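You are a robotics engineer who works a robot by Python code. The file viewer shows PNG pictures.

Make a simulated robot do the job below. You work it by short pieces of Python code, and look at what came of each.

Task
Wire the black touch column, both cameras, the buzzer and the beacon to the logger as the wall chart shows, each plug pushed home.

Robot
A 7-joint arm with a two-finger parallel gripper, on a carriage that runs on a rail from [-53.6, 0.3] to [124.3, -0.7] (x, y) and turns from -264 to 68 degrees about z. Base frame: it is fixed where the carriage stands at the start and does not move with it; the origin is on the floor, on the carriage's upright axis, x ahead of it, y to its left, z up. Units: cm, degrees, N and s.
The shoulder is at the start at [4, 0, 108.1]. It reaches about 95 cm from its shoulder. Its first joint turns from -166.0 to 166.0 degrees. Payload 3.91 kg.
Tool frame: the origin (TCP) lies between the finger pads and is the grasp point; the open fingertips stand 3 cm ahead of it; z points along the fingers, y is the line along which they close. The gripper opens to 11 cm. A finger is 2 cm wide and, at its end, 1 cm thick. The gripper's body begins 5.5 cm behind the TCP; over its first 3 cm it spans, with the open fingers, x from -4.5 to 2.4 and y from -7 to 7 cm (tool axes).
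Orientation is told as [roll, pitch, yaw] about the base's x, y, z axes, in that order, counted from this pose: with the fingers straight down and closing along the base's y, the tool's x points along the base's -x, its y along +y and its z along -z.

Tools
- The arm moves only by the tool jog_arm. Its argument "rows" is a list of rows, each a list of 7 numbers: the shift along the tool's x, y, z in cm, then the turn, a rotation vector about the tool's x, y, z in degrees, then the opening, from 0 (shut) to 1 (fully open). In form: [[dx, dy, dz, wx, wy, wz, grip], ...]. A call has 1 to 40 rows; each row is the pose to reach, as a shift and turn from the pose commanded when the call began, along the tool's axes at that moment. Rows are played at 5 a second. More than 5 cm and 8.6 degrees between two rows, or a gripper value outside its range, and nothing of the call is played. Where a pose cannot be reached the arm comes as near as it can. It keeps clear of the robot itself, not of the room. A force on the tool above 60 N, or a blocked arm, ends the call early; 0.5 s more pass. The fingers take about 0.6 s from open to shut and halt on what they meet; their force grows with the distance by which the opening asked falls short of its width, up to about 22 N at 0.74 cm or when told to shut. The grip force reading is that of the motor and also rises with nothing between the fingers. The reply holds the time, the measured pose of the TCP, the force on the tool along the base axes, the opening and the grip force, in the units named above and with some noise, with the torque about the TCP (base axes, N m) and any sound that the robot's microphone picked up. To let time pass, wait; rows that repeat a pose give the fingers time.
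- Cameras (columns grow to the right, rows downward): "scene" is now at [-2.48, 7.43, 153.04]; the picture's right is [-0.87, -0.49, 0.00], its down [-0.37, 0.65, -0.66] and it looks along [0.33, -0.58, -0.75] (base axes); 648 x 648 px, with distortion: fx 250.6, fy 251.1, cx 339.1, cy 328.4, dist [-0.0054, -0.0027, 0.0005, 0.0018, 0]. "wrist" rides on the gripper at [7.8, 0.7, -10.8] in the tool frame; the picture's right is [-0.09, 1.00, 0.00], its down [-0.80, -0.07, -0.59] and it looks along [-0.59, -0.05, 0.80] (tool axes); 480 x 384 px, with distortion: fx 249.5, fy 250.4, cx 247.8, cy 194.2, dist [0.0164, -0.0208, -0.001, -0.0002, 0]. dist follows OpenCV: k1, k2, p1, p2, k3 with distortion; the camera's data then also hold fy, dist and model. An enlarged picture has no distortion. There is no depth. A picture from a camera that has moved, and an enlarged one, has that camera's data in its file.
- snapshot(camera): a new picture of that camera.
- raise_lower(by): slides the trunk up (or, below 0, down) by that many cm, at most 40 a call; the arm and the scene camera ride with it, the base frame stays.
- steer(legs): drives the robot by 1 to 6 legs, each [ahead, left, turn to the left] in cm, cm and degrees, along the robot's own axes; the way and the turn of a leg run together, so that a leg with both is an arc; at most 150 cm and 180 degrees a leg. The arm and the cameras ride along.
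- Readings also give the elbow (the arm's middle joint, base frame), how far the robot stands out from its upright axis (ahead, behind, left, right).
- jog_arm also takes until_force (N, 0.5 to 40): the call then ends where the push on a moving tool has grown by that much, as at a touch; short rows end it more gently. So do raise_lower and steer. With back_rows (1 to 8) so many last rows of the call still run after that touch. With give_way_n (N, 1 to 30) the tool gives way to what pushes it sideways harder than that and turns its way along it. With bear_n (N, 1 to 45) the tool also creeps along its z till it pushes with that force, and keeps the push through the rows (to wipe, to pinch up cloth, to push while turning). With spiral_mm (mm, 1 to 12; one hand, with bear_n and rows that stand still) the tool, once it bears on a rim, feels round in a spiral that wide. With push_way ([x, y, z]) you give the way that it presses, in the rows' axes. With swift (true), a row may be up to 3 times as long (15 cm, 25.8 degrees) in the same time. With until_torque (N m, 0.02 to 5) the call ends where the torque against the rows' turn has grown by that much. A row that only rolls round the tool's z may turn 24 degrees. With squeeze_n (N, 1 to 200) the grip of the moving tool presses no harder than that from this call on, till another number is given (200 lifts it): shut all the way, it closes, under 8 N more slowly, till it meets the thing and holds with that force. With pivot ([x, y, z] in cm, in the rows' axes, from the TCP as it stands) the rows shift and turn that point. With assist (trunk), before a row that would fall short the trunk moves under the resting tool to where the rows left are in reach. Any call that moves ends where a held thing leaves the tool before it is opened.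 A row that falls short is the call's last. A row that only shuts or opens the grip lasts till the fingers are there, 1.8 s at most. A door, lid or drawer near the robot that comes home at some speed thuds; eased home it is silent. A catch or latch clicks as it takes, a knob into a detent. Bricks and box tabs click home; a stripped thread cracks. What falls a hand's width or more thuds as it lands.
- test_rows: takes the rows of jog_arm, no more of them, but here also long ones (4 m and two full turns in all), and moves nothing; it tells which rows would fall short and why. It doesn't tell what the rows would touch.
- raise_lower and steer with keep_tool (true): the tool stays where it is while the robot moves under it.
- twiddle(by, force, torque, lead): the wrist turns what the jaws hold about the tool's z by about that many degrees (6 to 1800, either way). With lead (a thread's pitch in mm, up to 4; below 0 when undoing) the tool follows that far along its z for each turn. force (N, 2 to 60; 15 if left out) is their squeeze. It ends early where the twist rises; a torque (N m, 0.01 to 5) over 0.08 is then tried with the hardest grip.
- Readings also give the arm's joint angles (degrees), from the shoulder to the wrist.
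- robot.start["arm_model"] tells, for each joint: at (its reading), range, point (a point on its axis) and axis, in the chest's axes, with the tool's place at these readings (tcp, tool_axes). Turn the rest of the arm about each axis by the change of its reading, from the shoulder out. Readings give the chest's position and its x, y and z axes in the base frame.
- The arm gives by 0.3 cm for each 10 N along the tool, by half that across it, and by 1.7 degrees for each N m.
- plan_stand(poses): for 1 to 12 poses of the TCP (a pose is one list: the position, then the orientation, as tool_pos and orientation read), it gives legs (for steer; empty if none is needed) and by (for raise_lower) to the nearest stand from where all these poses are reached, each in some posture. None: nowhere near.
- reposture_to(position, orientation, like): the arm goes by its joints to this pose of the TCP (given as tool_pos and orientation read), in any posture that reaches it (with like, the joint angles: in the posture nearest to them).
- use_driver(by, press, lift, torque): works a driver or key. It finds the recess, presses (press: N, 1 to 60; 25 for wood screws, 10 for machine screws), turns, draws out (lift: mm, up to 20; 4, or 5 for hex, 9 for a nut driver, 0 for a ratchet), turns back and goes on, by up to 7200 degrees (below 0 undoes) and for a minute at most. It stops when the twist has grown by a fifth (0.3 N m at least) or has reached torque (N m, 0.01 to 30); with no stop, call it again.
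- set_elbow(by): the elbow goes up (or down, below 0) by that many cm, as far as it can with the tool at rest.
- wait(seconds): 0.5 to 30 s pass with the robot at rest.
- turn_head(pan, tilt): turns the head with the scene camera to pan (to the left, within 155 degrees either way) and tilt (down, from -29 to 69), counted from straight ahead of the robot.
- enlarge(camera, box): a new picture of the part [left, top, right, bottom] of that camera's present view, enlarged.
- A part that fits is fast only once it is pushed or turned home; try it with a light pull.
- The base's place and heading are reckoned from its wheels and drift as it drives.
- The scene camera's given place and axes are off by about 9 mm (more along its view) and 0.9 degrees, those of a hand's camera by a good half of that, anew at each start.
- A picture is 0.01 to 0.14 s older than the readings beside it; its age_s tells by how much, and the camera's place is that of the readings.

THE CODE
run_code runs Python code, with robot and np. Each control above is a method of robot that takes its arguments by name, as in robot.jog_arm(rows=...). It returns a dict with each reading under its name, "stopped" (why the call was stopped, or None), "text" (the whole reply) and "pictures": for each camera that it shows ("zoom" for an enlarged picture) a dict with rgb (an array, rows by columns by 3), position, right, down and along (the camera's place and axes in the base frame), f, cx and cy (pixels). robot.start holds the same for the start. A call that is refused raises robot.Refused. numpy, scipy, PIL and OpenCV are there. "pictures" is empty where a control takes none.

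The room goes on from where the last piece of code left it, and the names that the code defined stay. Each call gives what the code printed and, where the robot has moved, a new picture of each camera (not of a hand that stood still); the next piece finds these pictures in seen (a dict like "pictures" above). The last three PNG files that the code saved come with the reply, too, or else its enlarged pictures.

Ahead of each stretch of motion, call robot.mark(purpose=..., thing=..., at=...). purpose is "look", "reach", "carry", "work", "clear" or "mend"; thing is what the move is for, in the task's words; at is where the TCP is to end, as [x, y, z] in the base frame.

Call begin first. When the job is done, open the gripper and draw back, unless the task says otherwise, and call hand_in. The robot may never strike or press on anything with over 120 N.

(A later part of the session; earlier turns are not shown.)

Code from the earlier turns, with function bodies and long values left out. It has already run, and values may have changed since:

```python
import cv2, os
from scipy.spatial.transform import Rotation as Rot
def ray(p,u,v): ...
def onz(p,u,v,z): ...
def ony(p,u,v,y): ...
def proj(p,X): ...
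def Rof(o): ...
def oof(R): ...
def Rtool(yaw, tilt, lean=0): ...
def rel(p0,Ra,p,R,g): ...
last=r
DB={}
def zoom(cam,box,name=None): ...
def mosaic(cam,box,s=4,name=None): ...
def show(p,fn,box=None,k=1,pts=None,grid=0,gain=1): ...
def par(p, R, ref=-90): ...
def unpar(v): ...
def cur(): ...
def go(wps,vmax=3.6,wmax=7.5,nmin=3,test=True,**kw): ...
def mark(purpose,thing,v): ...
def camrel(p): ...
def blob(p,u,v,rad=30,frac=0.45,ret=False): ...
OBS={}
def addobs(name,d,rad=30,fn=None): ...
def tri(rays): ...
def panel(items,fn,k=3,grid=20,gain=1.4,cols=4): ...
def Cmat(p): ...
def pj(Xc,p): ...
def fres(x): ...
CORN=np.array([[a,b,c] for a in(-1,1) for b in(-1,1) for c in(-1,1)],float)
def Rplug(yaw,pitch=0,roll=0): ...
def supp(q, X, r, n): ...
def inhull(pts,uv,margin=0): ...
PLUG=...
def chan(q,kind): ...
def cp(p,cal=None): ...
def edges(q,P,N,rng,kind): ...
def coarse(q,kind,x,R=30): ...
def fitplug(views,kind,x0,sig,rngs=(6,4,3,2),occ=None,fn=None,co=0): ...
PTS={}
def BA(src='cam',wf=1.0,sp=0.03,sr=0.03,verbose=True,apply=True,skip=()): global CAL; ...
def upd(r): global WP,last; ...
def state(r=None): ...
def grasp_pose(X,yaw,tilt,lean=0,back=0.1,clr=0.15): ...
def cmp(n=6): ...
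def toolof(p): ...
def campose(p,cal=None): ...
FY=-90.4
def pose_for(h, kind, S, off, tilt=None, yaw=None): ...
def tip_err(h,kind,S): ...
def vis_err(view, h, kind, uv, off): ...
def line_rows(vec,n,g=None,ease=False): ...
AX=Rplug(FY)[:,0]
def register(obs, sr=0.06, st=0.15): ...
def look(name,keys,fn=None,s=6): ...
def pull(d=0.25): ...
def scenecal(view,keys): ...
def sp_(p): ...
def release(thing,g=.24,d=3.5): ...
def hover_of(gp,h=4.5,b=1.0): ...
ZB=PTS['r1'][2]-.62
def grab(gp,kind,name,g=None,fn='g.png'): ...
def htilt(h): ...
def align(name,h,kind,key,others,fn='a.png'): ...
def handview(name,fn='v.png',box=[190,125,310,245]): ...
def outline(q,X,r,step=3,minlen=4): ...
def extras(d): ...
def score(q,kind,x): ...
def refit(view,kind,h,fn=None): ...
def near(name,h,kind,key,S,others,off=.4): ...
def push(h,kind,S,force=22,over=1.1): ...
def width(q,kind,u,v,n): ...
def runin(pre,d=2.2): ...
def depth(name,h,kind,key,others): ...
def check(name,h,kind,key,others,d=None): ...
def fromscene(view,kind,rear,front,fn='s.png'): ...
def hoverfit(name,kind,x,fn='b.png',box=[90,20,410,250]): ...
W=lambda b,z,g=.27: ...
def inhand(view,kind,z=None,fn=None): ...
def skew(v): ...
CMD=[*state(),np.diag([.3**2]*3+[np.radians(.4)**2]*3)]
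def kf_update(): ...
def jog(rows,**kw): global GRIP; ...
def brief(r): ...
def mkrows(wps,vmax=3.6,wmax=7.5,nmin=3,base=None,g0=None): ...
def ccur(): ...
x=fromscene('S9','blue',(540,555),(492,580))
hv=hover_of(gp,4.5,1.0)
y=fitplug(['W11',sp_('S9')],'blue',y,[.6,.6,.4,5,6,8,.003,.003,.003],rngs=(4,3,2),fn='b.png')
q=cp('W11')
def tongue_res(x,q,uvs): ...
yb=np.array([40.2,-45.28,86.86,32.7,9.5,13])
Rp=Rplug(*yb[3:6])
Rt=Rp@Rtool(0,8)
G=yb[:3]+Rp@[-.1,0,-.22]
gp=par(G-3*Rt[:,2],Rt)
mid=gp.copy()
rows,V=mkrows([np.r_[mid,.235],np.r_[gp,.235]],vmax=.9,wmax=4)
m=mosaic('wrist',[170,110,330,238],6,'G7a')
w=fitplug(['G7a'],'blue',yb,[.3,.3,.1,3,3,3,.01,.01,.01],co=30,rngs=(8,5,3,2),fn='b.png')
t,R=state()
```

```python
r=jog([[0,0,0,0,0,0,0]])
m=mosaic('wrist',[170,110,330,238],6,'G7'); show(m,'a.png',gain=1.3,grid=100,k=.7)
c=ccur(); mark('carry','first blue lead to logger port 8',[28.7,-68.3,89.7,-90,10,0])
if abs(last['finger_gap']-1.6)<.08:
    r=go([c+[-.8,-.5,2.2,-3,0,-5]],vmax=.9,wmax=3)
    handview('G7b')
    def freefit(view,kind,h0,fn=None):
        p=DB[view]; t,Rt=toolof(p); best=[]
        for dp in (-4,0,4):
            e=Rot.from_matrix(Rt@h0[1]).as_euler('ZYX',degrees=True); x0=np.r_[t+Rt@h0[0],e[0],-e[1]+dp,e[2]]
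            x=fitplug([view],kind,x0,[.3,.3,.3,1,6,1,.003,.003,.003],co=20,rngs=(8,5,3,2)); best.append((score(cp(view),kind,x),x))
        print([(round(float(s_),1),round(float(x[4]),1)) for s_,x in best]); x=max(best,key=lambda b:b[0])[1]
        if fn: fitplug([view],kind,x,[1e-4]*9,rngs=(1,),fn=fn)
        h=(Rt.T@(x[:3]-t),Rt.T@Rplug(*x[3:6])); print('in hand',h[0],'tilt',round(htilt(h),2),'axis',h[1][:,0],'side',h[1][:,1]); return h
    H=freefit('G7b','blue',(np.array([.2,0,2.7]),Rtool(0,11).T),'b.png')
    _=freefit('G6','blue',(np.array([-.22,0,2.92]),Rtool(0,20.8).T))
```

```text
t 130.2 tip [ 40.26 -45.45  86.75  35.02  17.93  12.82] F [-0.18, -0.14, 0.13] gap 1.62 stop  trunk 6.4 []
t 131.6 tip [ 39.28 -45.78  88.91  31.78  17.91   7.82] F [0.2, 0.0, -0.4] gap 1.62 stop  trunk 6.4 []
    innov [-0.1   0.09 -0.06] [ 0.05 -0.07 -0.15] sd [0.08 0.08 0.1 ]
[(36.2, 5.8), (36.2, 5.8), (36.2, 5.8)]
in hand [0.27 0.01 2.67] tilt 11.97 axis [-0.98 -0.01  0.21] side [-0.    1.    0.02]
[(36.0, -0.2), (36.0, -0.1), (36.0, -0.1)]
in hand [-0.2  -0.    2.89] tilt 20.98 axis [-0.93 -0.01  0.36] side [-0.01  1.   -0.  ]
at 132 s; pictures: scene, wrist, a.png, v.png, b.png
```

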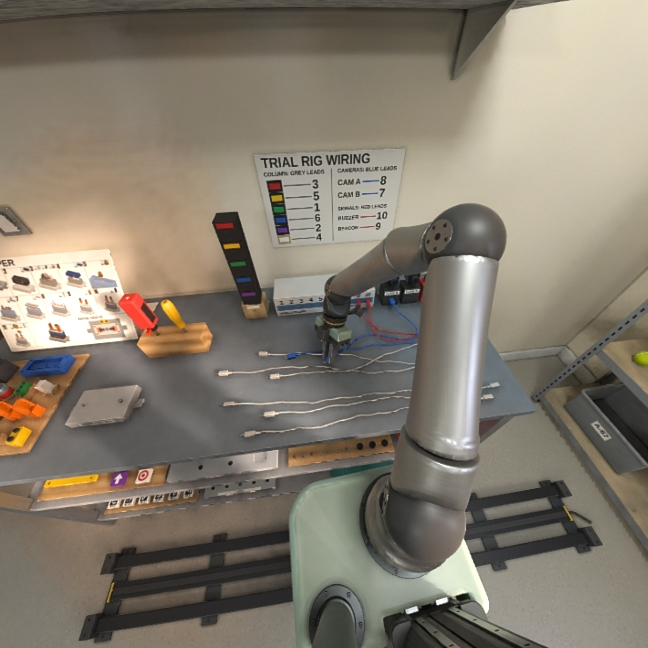

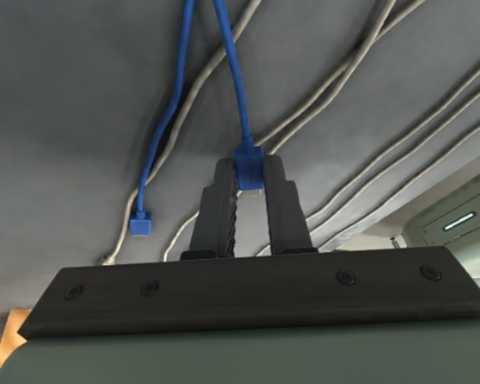

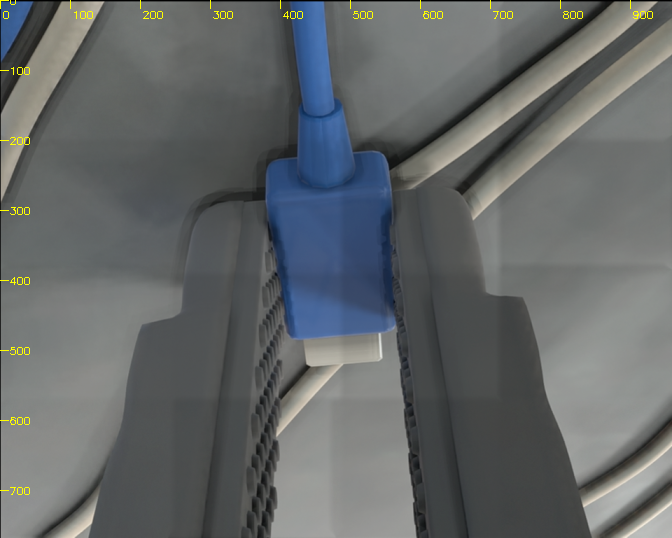

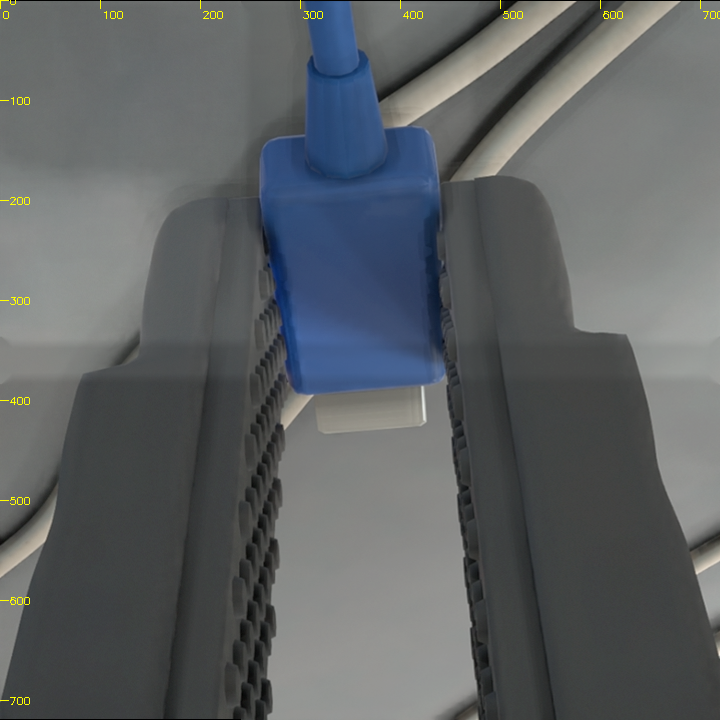

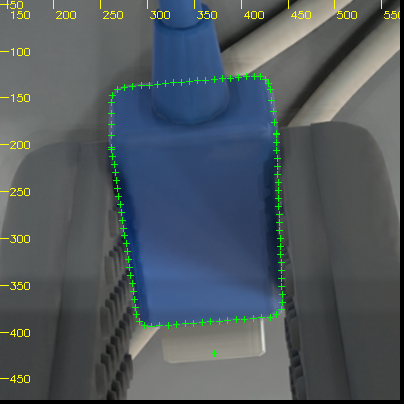

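```python
H=(H[0]+[-.04,0,.07],H[1])
pre=pose_for(H,'blue',PTS['p8'],1.2); print(pre)
r=go([[36,-49,91.5,-10,14,1],[30.7,-56,91.3,-65,12,0],[28.9,-61,90,-87,12,0],runin(pre),pre],vmax=1.8,wmax=6.5)
S=align('P6',H,'blue','p8',['p6','p5','camB']); handview('P6'); H2=refit('P6','blue',H); print('cmd',ccur(),'want',pose_for(H,'blue',PTS['p8'],1.2))
```

```text
[ 28.77 -66.65  89.7  -90.4   11.97   0.  ]
t 136.9 tip [ 28.61 -66.69  89.79 -90.28  12.28  -0.02] F [0.1, -0.6, -0.9] gap 1.62 stop  trunk 6.4 []
    innov [-0.16 -0.02  0.09] [-0.32  0.03  0.12] sd [0.07 0.07 0.08]
reg [ 0.02  0.05 -0.06  0.   -0.01 -0.01] res [-0.11 -0.33  0.27  0.08 -0.16  0.17]
socket [ 28.72 -69.98  89.97] map [ 28.71 -69.98  89.96] err [-1.22 -0.14  0.04]
[(39.4, 0.7), (39.4, 0.9), (39.4, 1.1), (39.3, 1.4), (39.3, 1.7), (39.0, 2.1)]
plug [ 28.61 -66.39  90.   -90.42   0.89  -1.33   2.7    1.62   1.  ] in hand [0.24 0.   2.73] was [0.23 0.01 2.74] tilt 11.39 was 11.97
cmd [ 28.73 -66.66  89.75 -90.39  12.05  -0.01] want [ 28.77 -66.65  89.7  -90.4   11.97   0.  ]
at 137 s; pictures: scene, wrist, a.png, v.png
```

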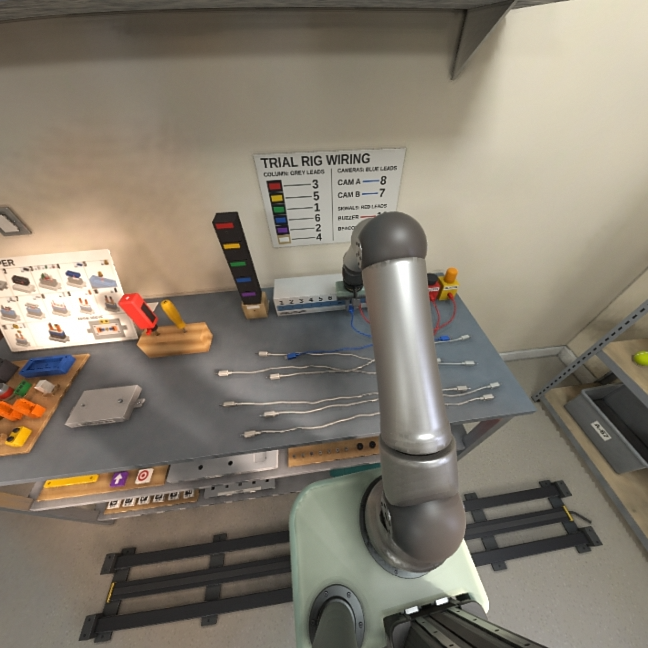

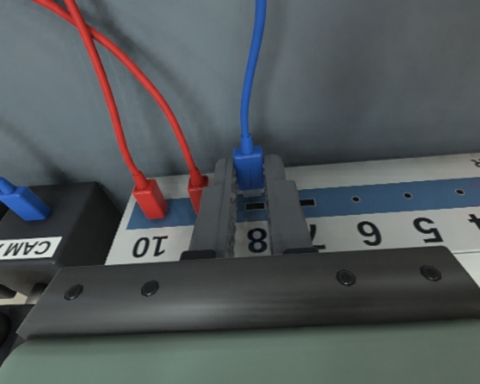

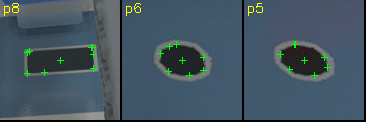

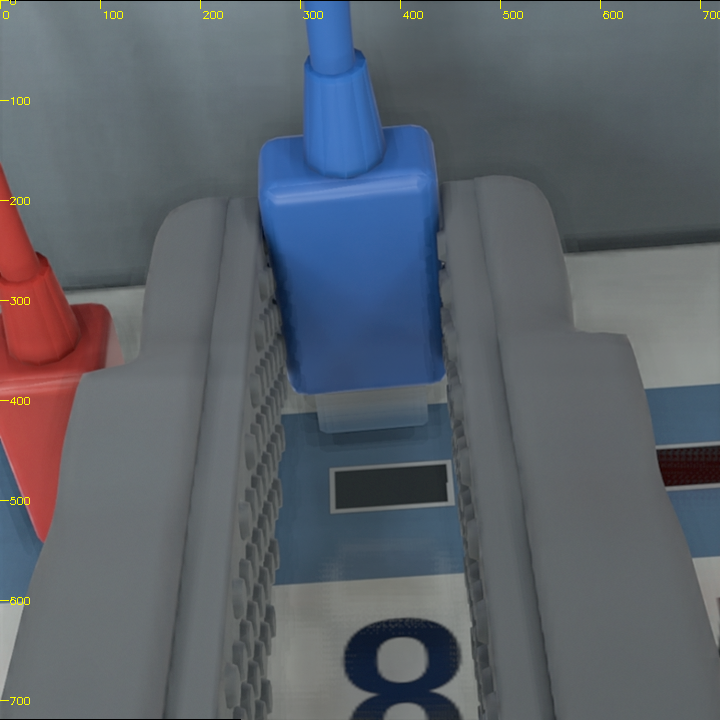

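```python
def push(h,kind,S,force=22,over=1.1,step=.25):
    p0,Ra=CMD[0],CMD[1]; lp=PLUG[kind]['lp']; v0=ccur(); off0=(pose_for(h,kind,S,0)[:3]-v0[:3])@AX; e=v0-pose_for(h,kind,S,off0)
    tot=off0+lp+over; n=int(np.ceil(tot/step)); rows=[]
    for i in range(1,n+1):
        a=tot*i/n; k=min(1,a/max(off0-.5,.2)); rows.append(rel(p0,Ra,*unpar(pose_for(h,kind,S,off0-a)+e*(1-k)),0.))
    print('push from',round(off0,2),'corr',-e)
    return jog(rows,until_force=force)
def finish(name,h,kind,key,others,thing):
    mark('work',thing,pose_for(h,kind,PTS[key],-PLUG[kind]['lp']))
    r=push(h,kind,PTS[key]); e=depth(name+'a',h,kind,key,others); ok=False
    if 'snap' in r['text']:
        e2,F=check(name+'b',h,kind,key,others); ok=F[1]<-1.5 and abs(e2[0]-e[0])<.15
    handview(name+'v'); print('HOME' if ok else 'NOT CONFIRMED'); return ok
ok=finish('R6',H,'blue','p8',['p6','p5','p4'],'first blue lead into logger port 8')
```

```text
push from 1.19 corr [ 0.03 -0.   -0.05 -0.01 -0.08  0.01]
t 140.2 tip [ 28.76 -68.81  89.89 -90.41  11.18   0.11] F [0.4, 5.5, 4.2] gap 1.62 stop stopped in row 14: the force on the tool changed trunk 6.4 ['heard: snap']
depth [ 0.9  -0.    0.03] res 0.1 marks 2
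t 141.1 tip [ 28.69 -68.83  89.75 -90.38  12.39   0.11] F [1.03, -3.77, 1.81] gap 1.62 stop  trunk 6.4 []
depth [0.89 0.01 0.02] res 0.2 marks 2
HOME
at 141 s; pictures: scene, wrist, v.png
```

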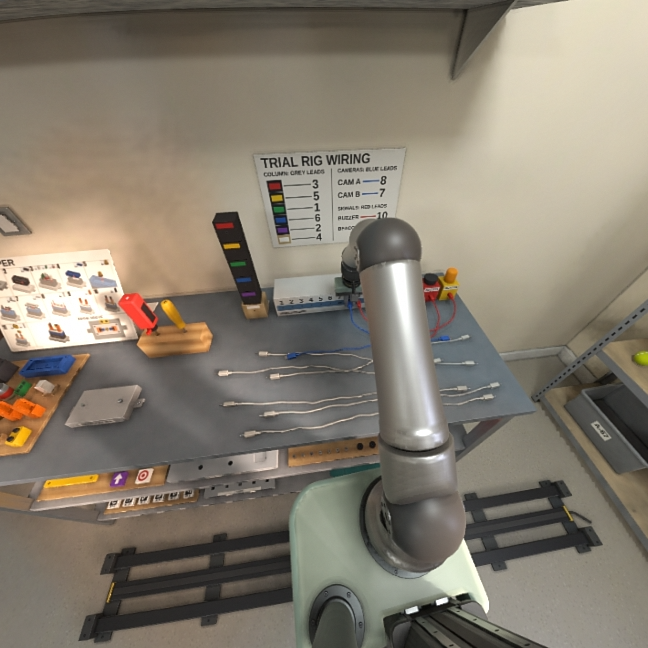

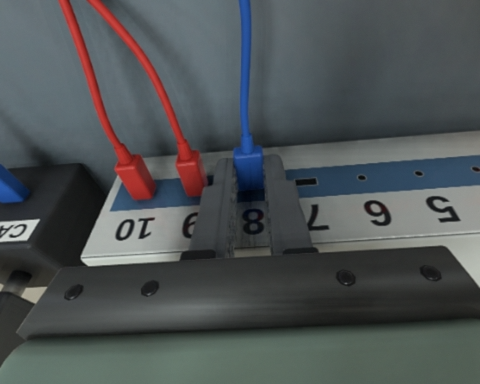

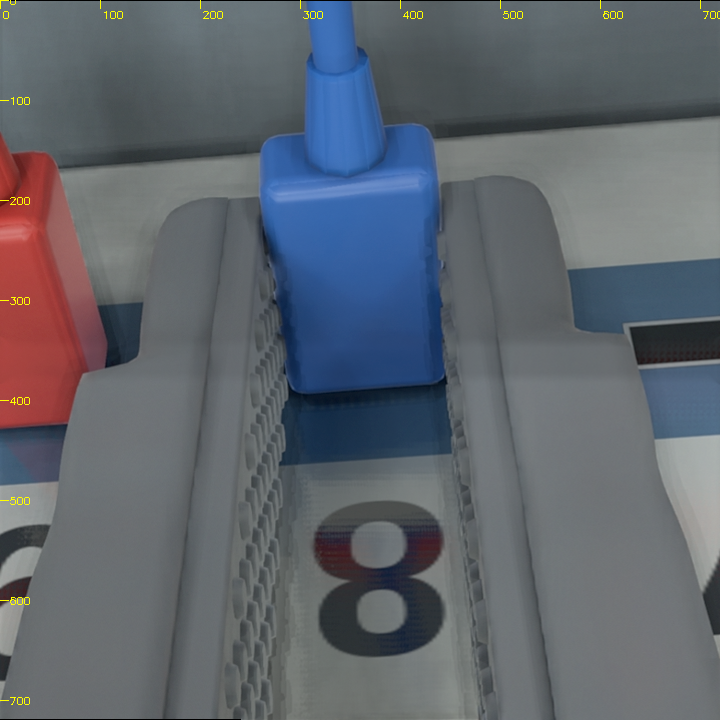

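```python
release('first blue lead in port 8',g=.215)
m=mosaic('wrist',[120,70,320,200],6,'V8'); 
for k,kind in (('p8','blue'),('p9','red'),('p10','red')):
    ob=look('V8'+k,['p6','p5','p4']); xr,_=register(ob); c0=PTS[k]-xr[:3]-1.36*AX
    w=fitplug(['V8'],kind,np.r_[c0,FY,0,0],[.1,.4,.02,1,.7,.7,.005,.005,.005],co=8); print(k,'gap',((PTS[k]-xr[:3]-w[:3])@AX-w[6]/2).round(2),w[3:6])
x=np.r_[-1.56,-50.8,ZB+.5,-180]
gp=grasp_pose(x[:3],x[3],21); hv=hover_of(gp,6.5,2.5)
mark('reach','right plug of the second blue lead',gp)
r=go([[23,-60,97.5,-110,15,0,.24],[8,-52,96,-165,21,0,.24],np.r_[hv,.24]])
x=hoverfit('W12','blue',x,box=[0,0,480,250])
```

```text
t 143.0 tip [ 28.8  -67.67  93.14 -90.42  11.88   0.19] F [0.1, -0.1, -0.4] gap 2.4 stop  trunk 6.4 []
    innov [0.03 0.05 0.03] [ 0.09 -0.19 -0.02] sd [0.08 0.14 0.08]
p8 gap 0.14 [-90.48   0.87  -0.52]
p9 gap 0.04 [-90.32   1.28   0.61]
p10 gap 0.07 [-90.42   1.5    0.18]
t 146.6 tip [   0.84  -50.88   92.89 -179.8    20.8     0.05] F [0.5, -0.7, -0.2] gap 2.62 stop  trunk 6.4 []
    innov [-0.21 -0.07 -0.06] [-0.05 -0.2   0.2 ] sd [0.07 0.1  0.08]
hover [  -1.56  -50.63   86.53 -179.14   -0.11    0.31    2.7     1.66    1.  ]
at 147 s; pictures: scene, wrist, a.png, b.png
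```

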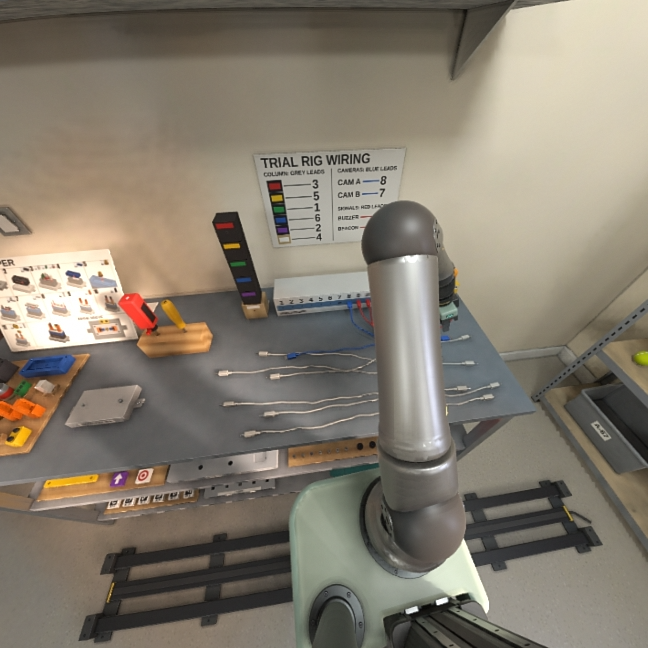

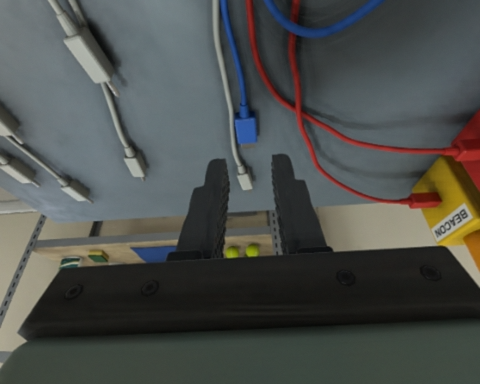

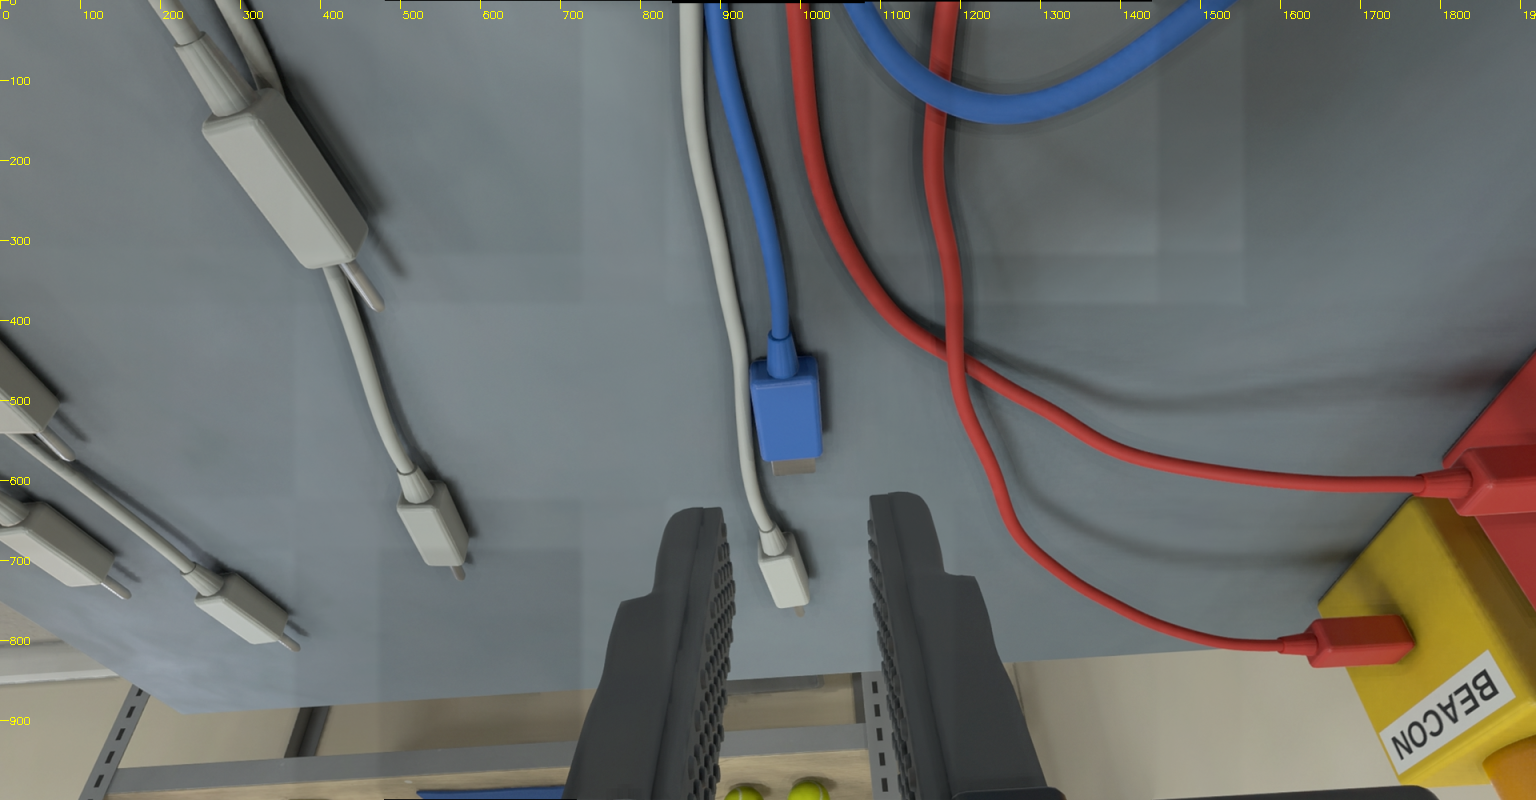

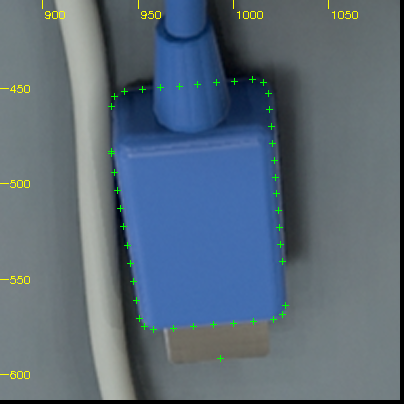

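```python
q=cp('W12')
for uv in ((925,440),(928,500),(932,560)): print('grey',onz(q,*uv,ZB+.2))
gp=grasp_pose(x[:3],x[3],21,back=.25,clr=.5); side=-Rplug(gp[3])[:,1]*(-1 if Rplug(gp[3])[1,1]<0 else 1); print(gp,side)
W=lambda s_,z:np.r_[gp[:2]+s_*side[:2],gp[2]+z,gp[3:6],.215]
rows,V=mkrows([W(0,1.8),W(.05,.12),W(.7,0),W(1.45,-.03),W(1.55,-.7)],vmax=.55); print(len(rows)); r=jog(rows,until_force=2.5)
m=mosaic('wrist',[170,110,330,238],6,'G8a'); show(m,'a.png',gain=1.3,grid=100)
```

```text
grey [  0.1  -49.63  86.15]
grey [ -1.41 -49.49  86.15]
grey [ -3.14 -49.36  86.15]
[  -1.31  -50.63   86.8  -179.14   21.      0.  ] [ 0.01 -1.    0.  ]
19
t 150.9 tip [  -1.24  -52.14   86.71 -179.2    21.18   -0.15] F [-1.2, -0.7, 2.0] gap 2.46 stop stopped in row 19: the force on the tool changed trunk 6.4 []
    innov [ 0.05  0.02 -0.  ] [ 0.15  0.18 -0.06] sd [0.08 0.09 0.14]
at 151 s; pictures: scene, wrist, a.png
```

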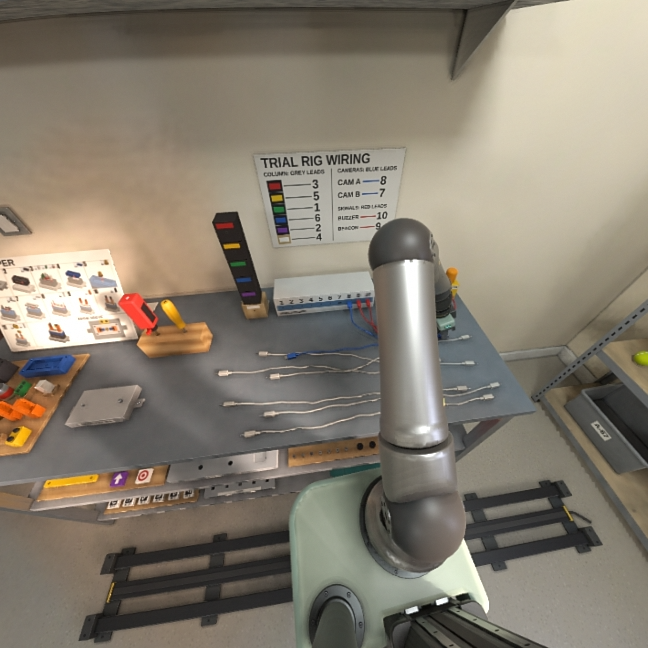

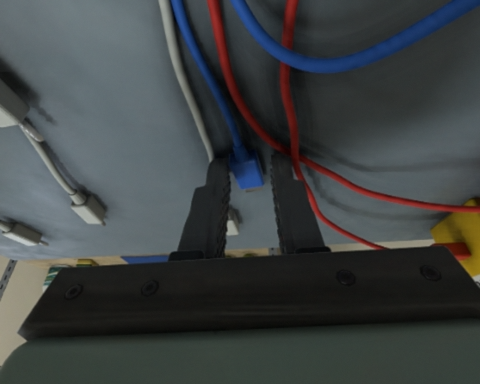

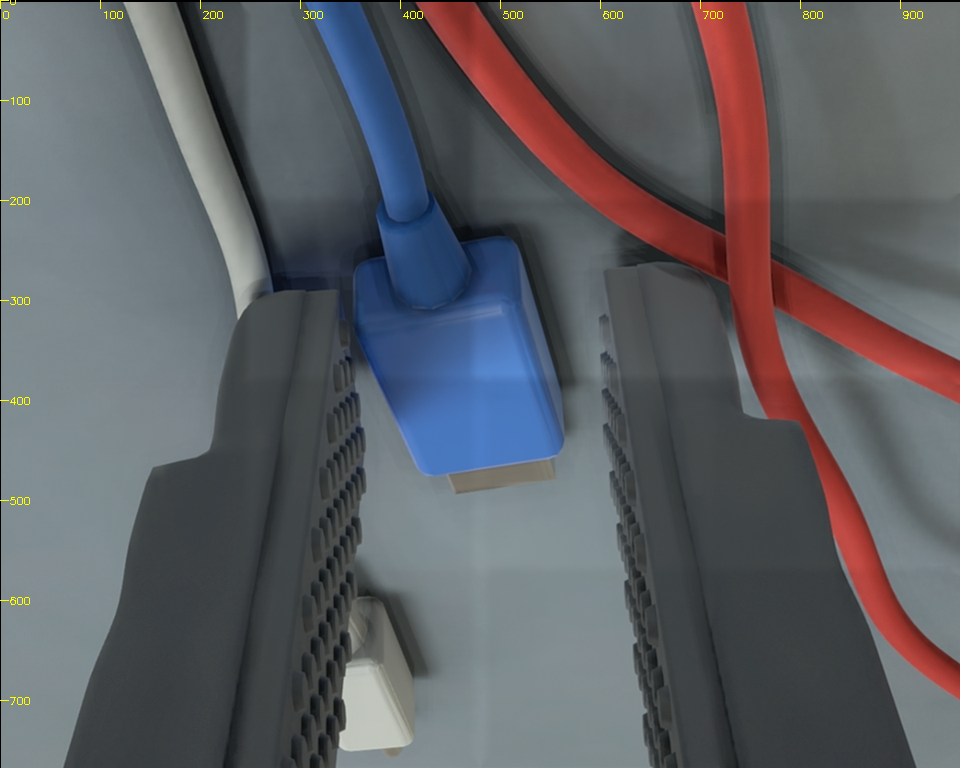

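```python
q=cp('G8a'); best=[]
for yw in (-175,-168):
  for rl in (-10,0,10):
    X=onz(q,458,352,ZB+.55); w=fitplug(['G8a'],'blue',np.r_[X,yw,0,rl],[.3,.3,.15,8,2,8,.005,.005,.005],co=20,rngs=(12,8,5,3,2)); best.append((score(q,'blue',w),w)); print(round(best[-1][0],1),w)
w=max(best,key=lambda b:b[0])[1]; fitplug(['G8a'],'blue',w,[1e-4]*9,rngs=(1,),fn='a.png'); t,R=state(); print(cur(),ccur(),R.T@(w[:3]-t))
for uv in ((215,190),(240,250),(255,290)): X=onz(q,*uv,ZB+.2); print('grey',X,R.T@(X-t))
for uv in ((600,190),(700,250),(790,290)):
    for z in (86.5,87): X=onz(q,*uv,z); print('red',X,R.T@(X-t))
```

```text
35.4 [  -1.19  -52.01   86.75 -171.24   -2.7    -0.28    2.7     1.62    1.  ]
35.4 [  -1.2   -52.01   86.75 -171.24   -2.67   -0.23    2.7     1.62    1.  ]
35.4 [  -1.2   -52.01   86.74 -171.22   -2.64   -0.18    2.7     1.62    1.  ]
35.4 [  -1.2   -52.01   86.75 -171.23   -2.68   -0.28    2.7     1.62    1.  ]
35.4 [  -1.2   -52.01   86.75 -171.24   -2.67   -0.23    2.7     1.62    1.  ]
35.4 [  -1.2   -52.01   86.74 -171.22   -2.64   -0.17    2.7     1.62    1.  ]
[  -1.24  -52.14   86.71 -179.2    21.18   -0.15] [  -1.28  -52.15   86.71 -179.17   21.07   -0.06] [ 0.03 -0.13  2.95]
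grey [  0.88 -49.83  86.15] [ 2.22 -2.27  2.75]
grey [  0.05 -49.91  86.15] [ 1.44 -2.21  3.05]
grey [ -0.54 -49.94  86.15] [ 0.88 -2.18  3.26]
red [  0.9  -53.38  86.5 ] [2.06 1.27 2.43]
red [  1.42 -53.33  87.  ] [2.36 1.23 1.77]
red [  0.   -54.34  86.5 ] [1.21 2.22 2.75]
red [  0.57 -54.25  87.  ] [1.56 2.13 2.08]
red [ -0.67 -55.27  86.5 ] [0.57 3.14 3.  ]
red [ -0.07 -55.13  87.  ] [0.95 3.01 2.32]
at 151 s; pictures: a.png
```

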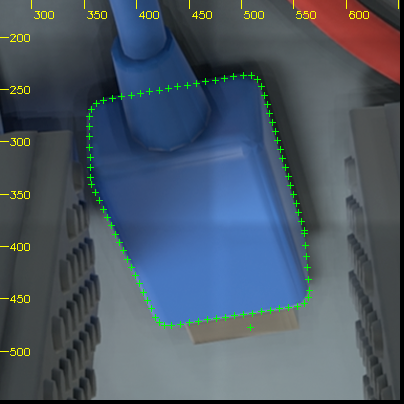

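```python
c=ccur(); tg=c+[.15,-.05,0,4,0,0]
rows=[rel(CMD[0],CMD[1],*unpar(c+(tg-c)*k+[0,0,z,0,0,0]),.175) for k,z in ((.5,.05),(1,0),(1,-.12),(1,-.25),(1,-.4),(1,-.55))]
r=jog(rows,until_force=3)
r=jog([[0,0,0,0,0,0,0]])
m=mosaic('wrist',[170,110,330,238],6,'G8'); show(m,'a.png',gain=1.3,grid=100)
H=freefit('G8','blue',(np.array([-.1,0,2.92]),Rtool(0,21).T),'b.png')
```

```text
t 152.4 tip [  -1.07  -52.12   86.7  -175.08   21.18   -0.27] F [-0.3, -0.2, 1.4] gap 1.95 stop stopped in row 5: the force on the tool changed  trunk 6.4 []
    innov [0.06 0.08 0.  ] [0.2  0.13 0.09] sd [0.08 0.09 0.14]
t 152.9 tip [  -1.16  -52.13   86.69 -175.03   21.18   -0.29] F [0.39, -0.04, 0.77] gap 1.59 stop  trunk 6.4 []
[(37.7, -0.8), (37.8, -0.8), (37.8, -0.8)]
in hand [-0.22  0.    3.19] tilt 21.94 axis [-0.93 -0.01  0.37] side [-0.01  1.    0.  ]
at 153 s; pictures: scene, wrist, a.png, b.png
```

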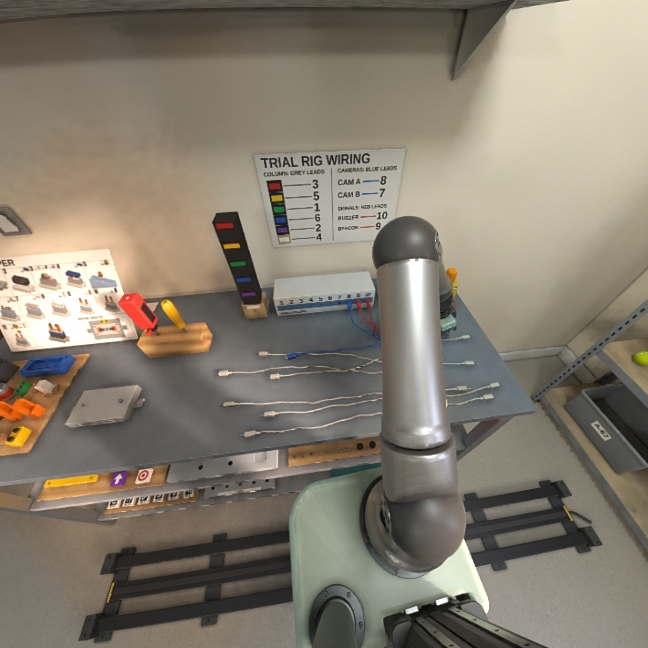

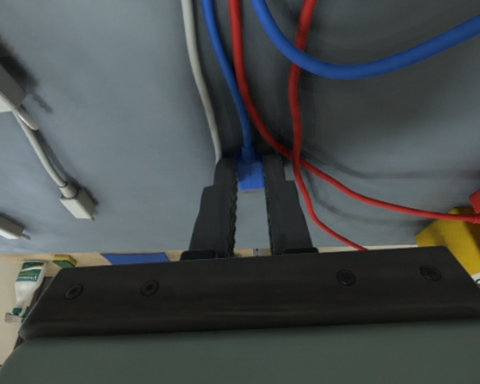

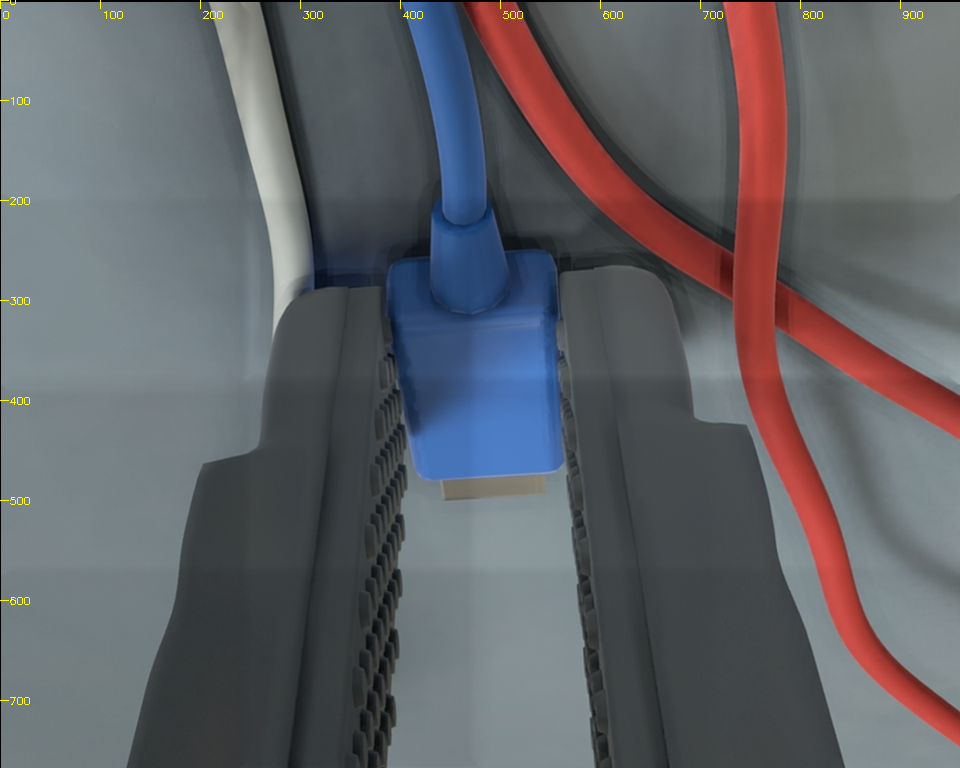

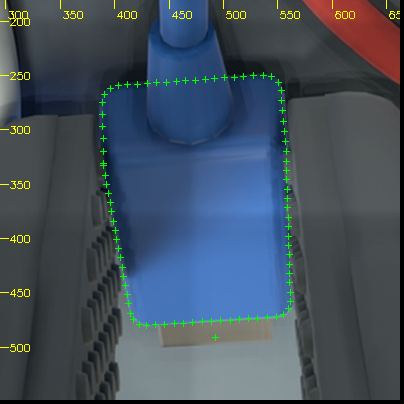

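```python
c=ccur(); mark('mend','right plug of the second blue lead',c+[-.7,-.9,-.3,0,0,0])
seq=[([0,-.05,.2],0),([-.35,-.5,.28],0),([-.7,-.9,.2],0),([-.7,-.9,.15],0),([-.7,-.9,.15],.185)]
r=jog([rel(CMD[0],CMD[1],*unpar(c+np.r_[d,0,0,0]),g) for d,g in seq])
r=jog(line_rows([0,0,-.8],6),until_force=3)
r=jog([[0,0,0,0,0,0,0]])
m=mosaic('wrist',[170,110,330,238],6,'G8'); show(m,'a.png',gain=1.3,grid=100)
H=freefit('G8','blue',(np.array([-.1,0,2.92]),Rtool(0,21).T),'b.png')
```

```text
t 154.2 tip [  -1.81  -53.14   86.82 -175.14   21.21    0.22] F [-0.2, 0.8, -0.2] gap 2.01 stop  trunk 6.4 []
    innov [ 0.   -0.05 -0.03] [-0.39  0.05 -0.01] sd [0.07 0.07 0.1 ]
t 155.9 tip [  -1.81  -53.18   86.47 -175.18   21.21    0.17] F [-0.7, -0.3, 0.1] gap 2.01 stop stopped in row 6: the force on the tool changed  trunk 6.4 []
    innov [ 0.   -0.08 -0.  ] [-0.22  0.04 -0.04] sd [0.08 0.08 0.14]
t 156.5 tip [  -1.8   -53.17   86.47 -175.18   21.2     0.17] F [0.17, -0.2, 0.14] gap 1.61 stop  trunk 6.4 []
[(36.9, -1.6), (36.9, -1.6), (36.6, -2.1)]
in hand [-0.29  0.01  2.91] tilt 22.77 axis [-0.92  0.01  0.39] side [ 0.01  1.   -0.01]
at 157 s; pictures: scene, wrist, a.png, b.png
```

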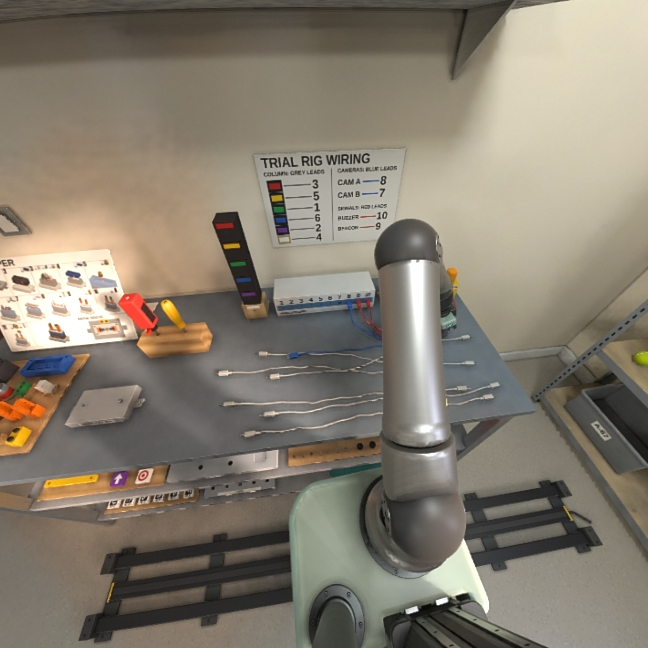

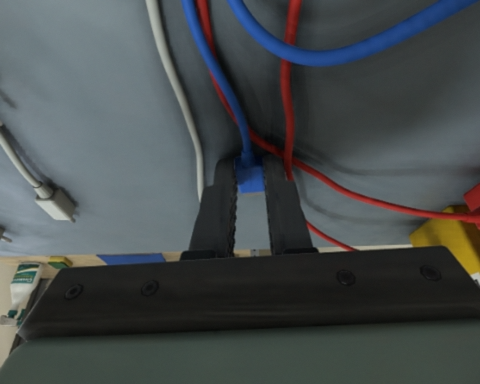

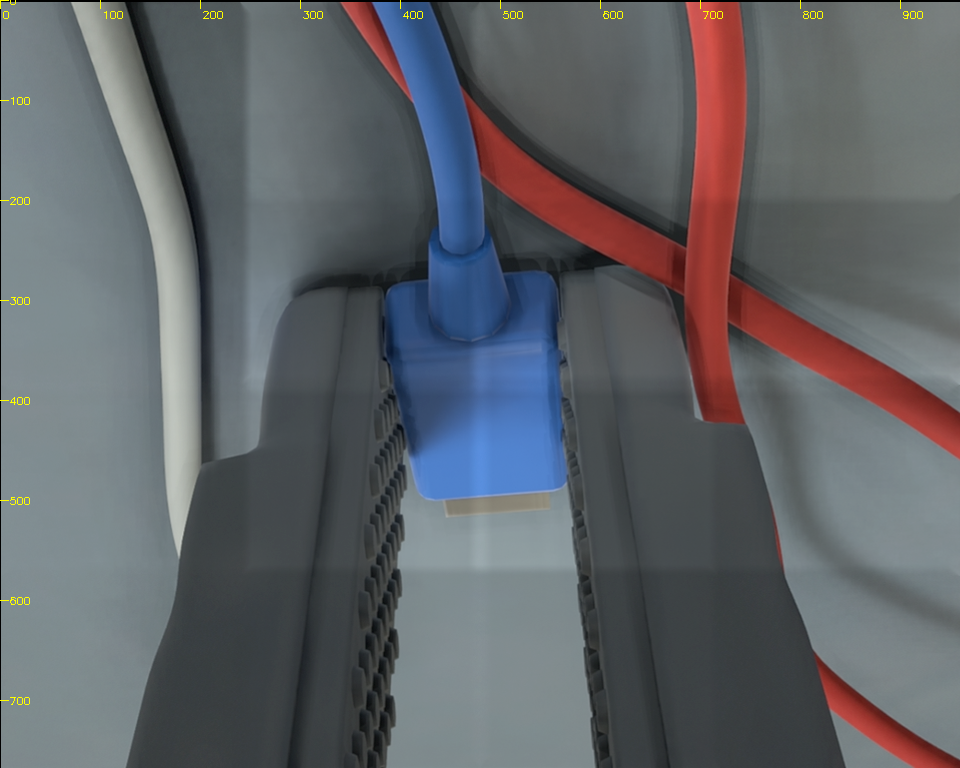

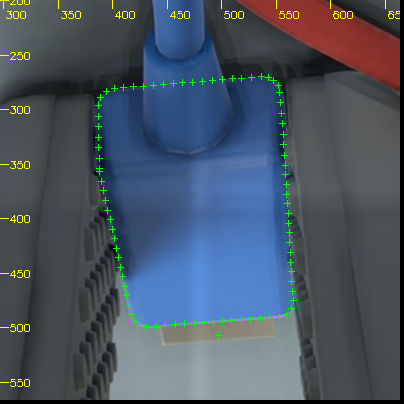

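```python
H=(H[0]+[-.03,0,.05],H[1]); c=ccur()
pre=pose_for(H,'blue',PTS['camB'],1.2); print(pre)
mark('carry','second blue lead to CAM B',pose_for(H,'blue',PTS['camB'],-1))
r=go([c+[0,.2,1.8,0,0,0],[0,-55,92,-152,22,0],[4,-60.3,91,-102,22.5,0],runin(pre),pre],vmax=1.5,wmax=6)
S=align('P7',H,'blue','camB',[]); handview('P7'); H2=refit('P7','blue',H); print('cmd',ccur(),'want',pose_for(H,'blue',PTS['camB'],1.2))
```

```text
[  4.74 -65.97  89.23 -90.4   22.77   0.  ]
t 161.0 tip [  4.71 -65.85  88.96 -90.64  22.86   0.07] F [0.4, -0.3, 0.1] gap 1.59 stop  trunk 6.4 []
    innov [-0.03  0.13 -0.28] [-0.1  -0.07 -0.24] sd [0.07 0.07 0.1 ]
reg [-0.03  0.04 -0.08  0.    0.   -0.  ] res [-0.03 -0.07]
socket [  4.77 -69.84  89.47] map [  4.77 -69.84  89.47] err [-1.37 -0.07 -0.35]
[(34.8, -0.8), (34.7, -0.3), (34.7, -0.5), (34.7, -0.0), (34.7, -0.1), (34.8, 0.2)]
plug [  4.72 -66.06  89.15 -90.16  -0.75   0.02   2.7    1.62   1.  ] in hand [-0.28  0.01  2.9 ] was [-0.32  0.01  2.96] tilt 23.62 was 22.77
cmd [  4.72 -65.94  89.1  -90.47  22.78   0.01] want [  4.74 -65.97  89.23 -90.4   22.77   0.  ]
at 161 s; pictures: scene, wrist, a.png, v.png
```

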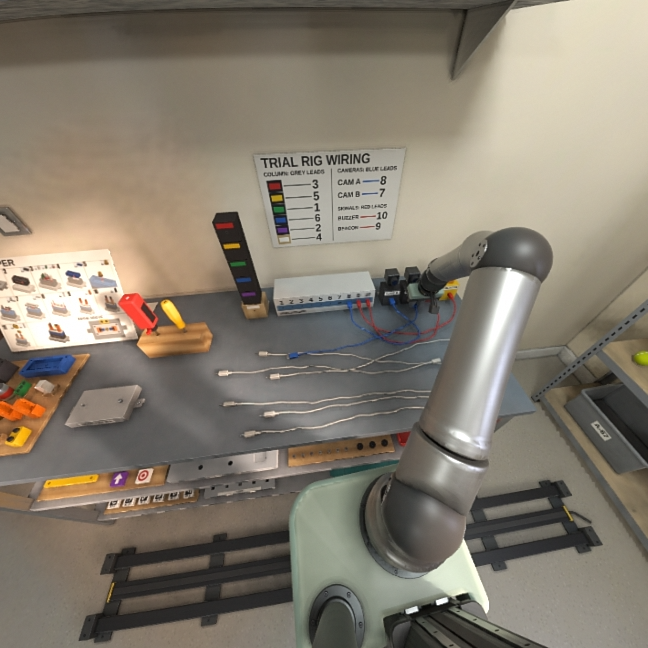

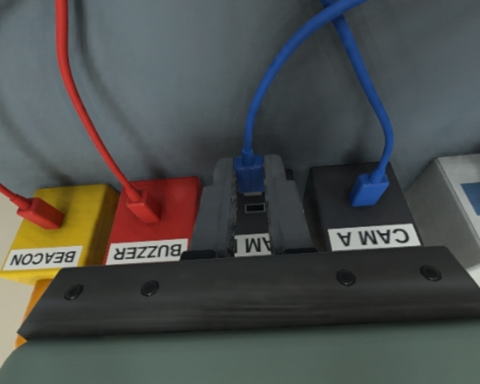

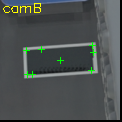

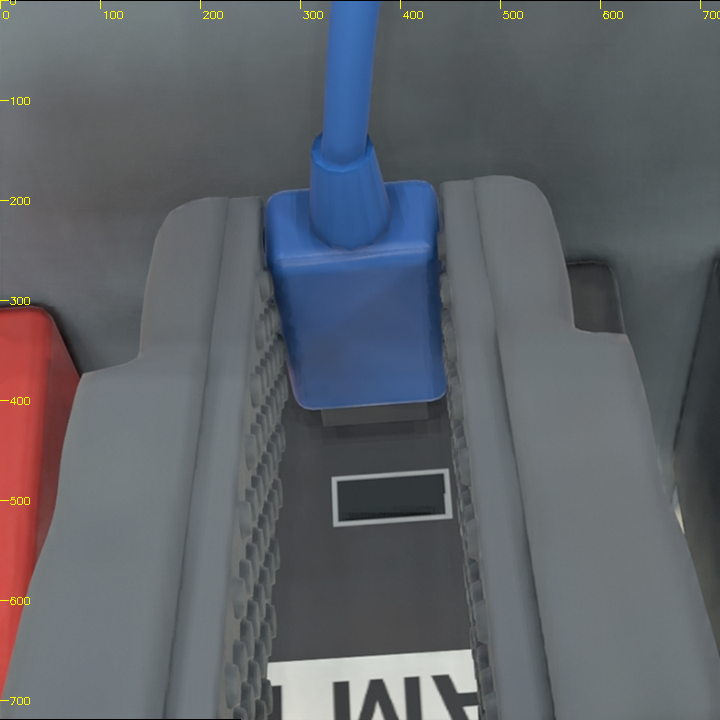

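```python
def ortho(p,S,half=(2.5,2.5),res=60):
    q=cp(p); xs=np.arange(-half[0],half[0],1/res); zs=np.arange(-half[1],half[1],1/res); X,Zz=np.meshgrid(xs,zs); lf=Rplug(FY)[:,1]
    P=S+X.reshape(-1,1)*lf+Zz.reshape(-1,1)*np.array([0,0,1.]); uv=proj(q,P).reshape(*X.shape,2).astype(np.float32)
    return cv2.remap(q['rgb'],uv[...,0],uv[...,1],cv2.INTER_CUBIC)
def faceshift(v0,S0,v1,win=(-.6,.6,.15,2.4),res=60):
    # where socket S0 (as seen in v0) lies in the reading's frame of v1
    A=ortho(DB[v0],S0,(3,3.5),res).astype(np.float32).mean(2);B=ortho(DB[v1],S0,(3,3.5),res).astype(np.float32).mean(2)
    l,rr,b,t=[int(round(v)) for v in ((win[0]+3)*res,(win[1]+3)*res,(win[2]+3.5)*res,(win[3]+3.5)*res)]; m=int(.5*res)
    sc=cv2.matchTemplate(B[b-m:t+m,l-m:rr+m],A[b:t,l:rr],cv2.TM_CCOEFF_NORMED); j,i=np.unravel_index(sc.argmax(),sc.shape)
    print('match',sc.max().round(2)); return S0+(i-m)/res*Rplug(FY)[:,1]+np.array([0,0,(j-m)/res])
mark('work','second blue lead into CAM B',pose_for(H,'blue',PTS['camB'],-1))
r=go([pose_for(H,'blue',PTS['camB'],.55)],vmax=.4,wmax=2,test=False); handview('Q7')
S2=faceshift('P7',ony(cp('P7_camB'),*OBS[('P7_camB','camB')],PTS['camB'][1]),'Q7'); print(S2,PTS['camB'],'err',tip_err(H,'blue',S2),'cmd',ccur(),pose_for(H,'blue',PTS['camB'],.55))
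```

```text
t 162.5 tip [  4.69 -66.64  89.08 -90.68  22.91   0.07] F [0.4, 0.3, -0.2] gap 1.59 stop  trunk 6.4 []
    innov [-0.04 -0.01 -0.16] [-0.14 -0.07 -0.28] sd [0.06 0.06 0.08]
match 0.99
[  4.79 -69.8   89.38] [  4.74 -69.8   89.39] err [-0.53 -0.1  -0.14] cmd [  4.72 -66.63  89.18 -90.47  22.79   0.01] [  4.73 -66.62  89.23 -90.4   22.77   0.  ]
at 163 s; pictures: scene, wrist, v.png
```

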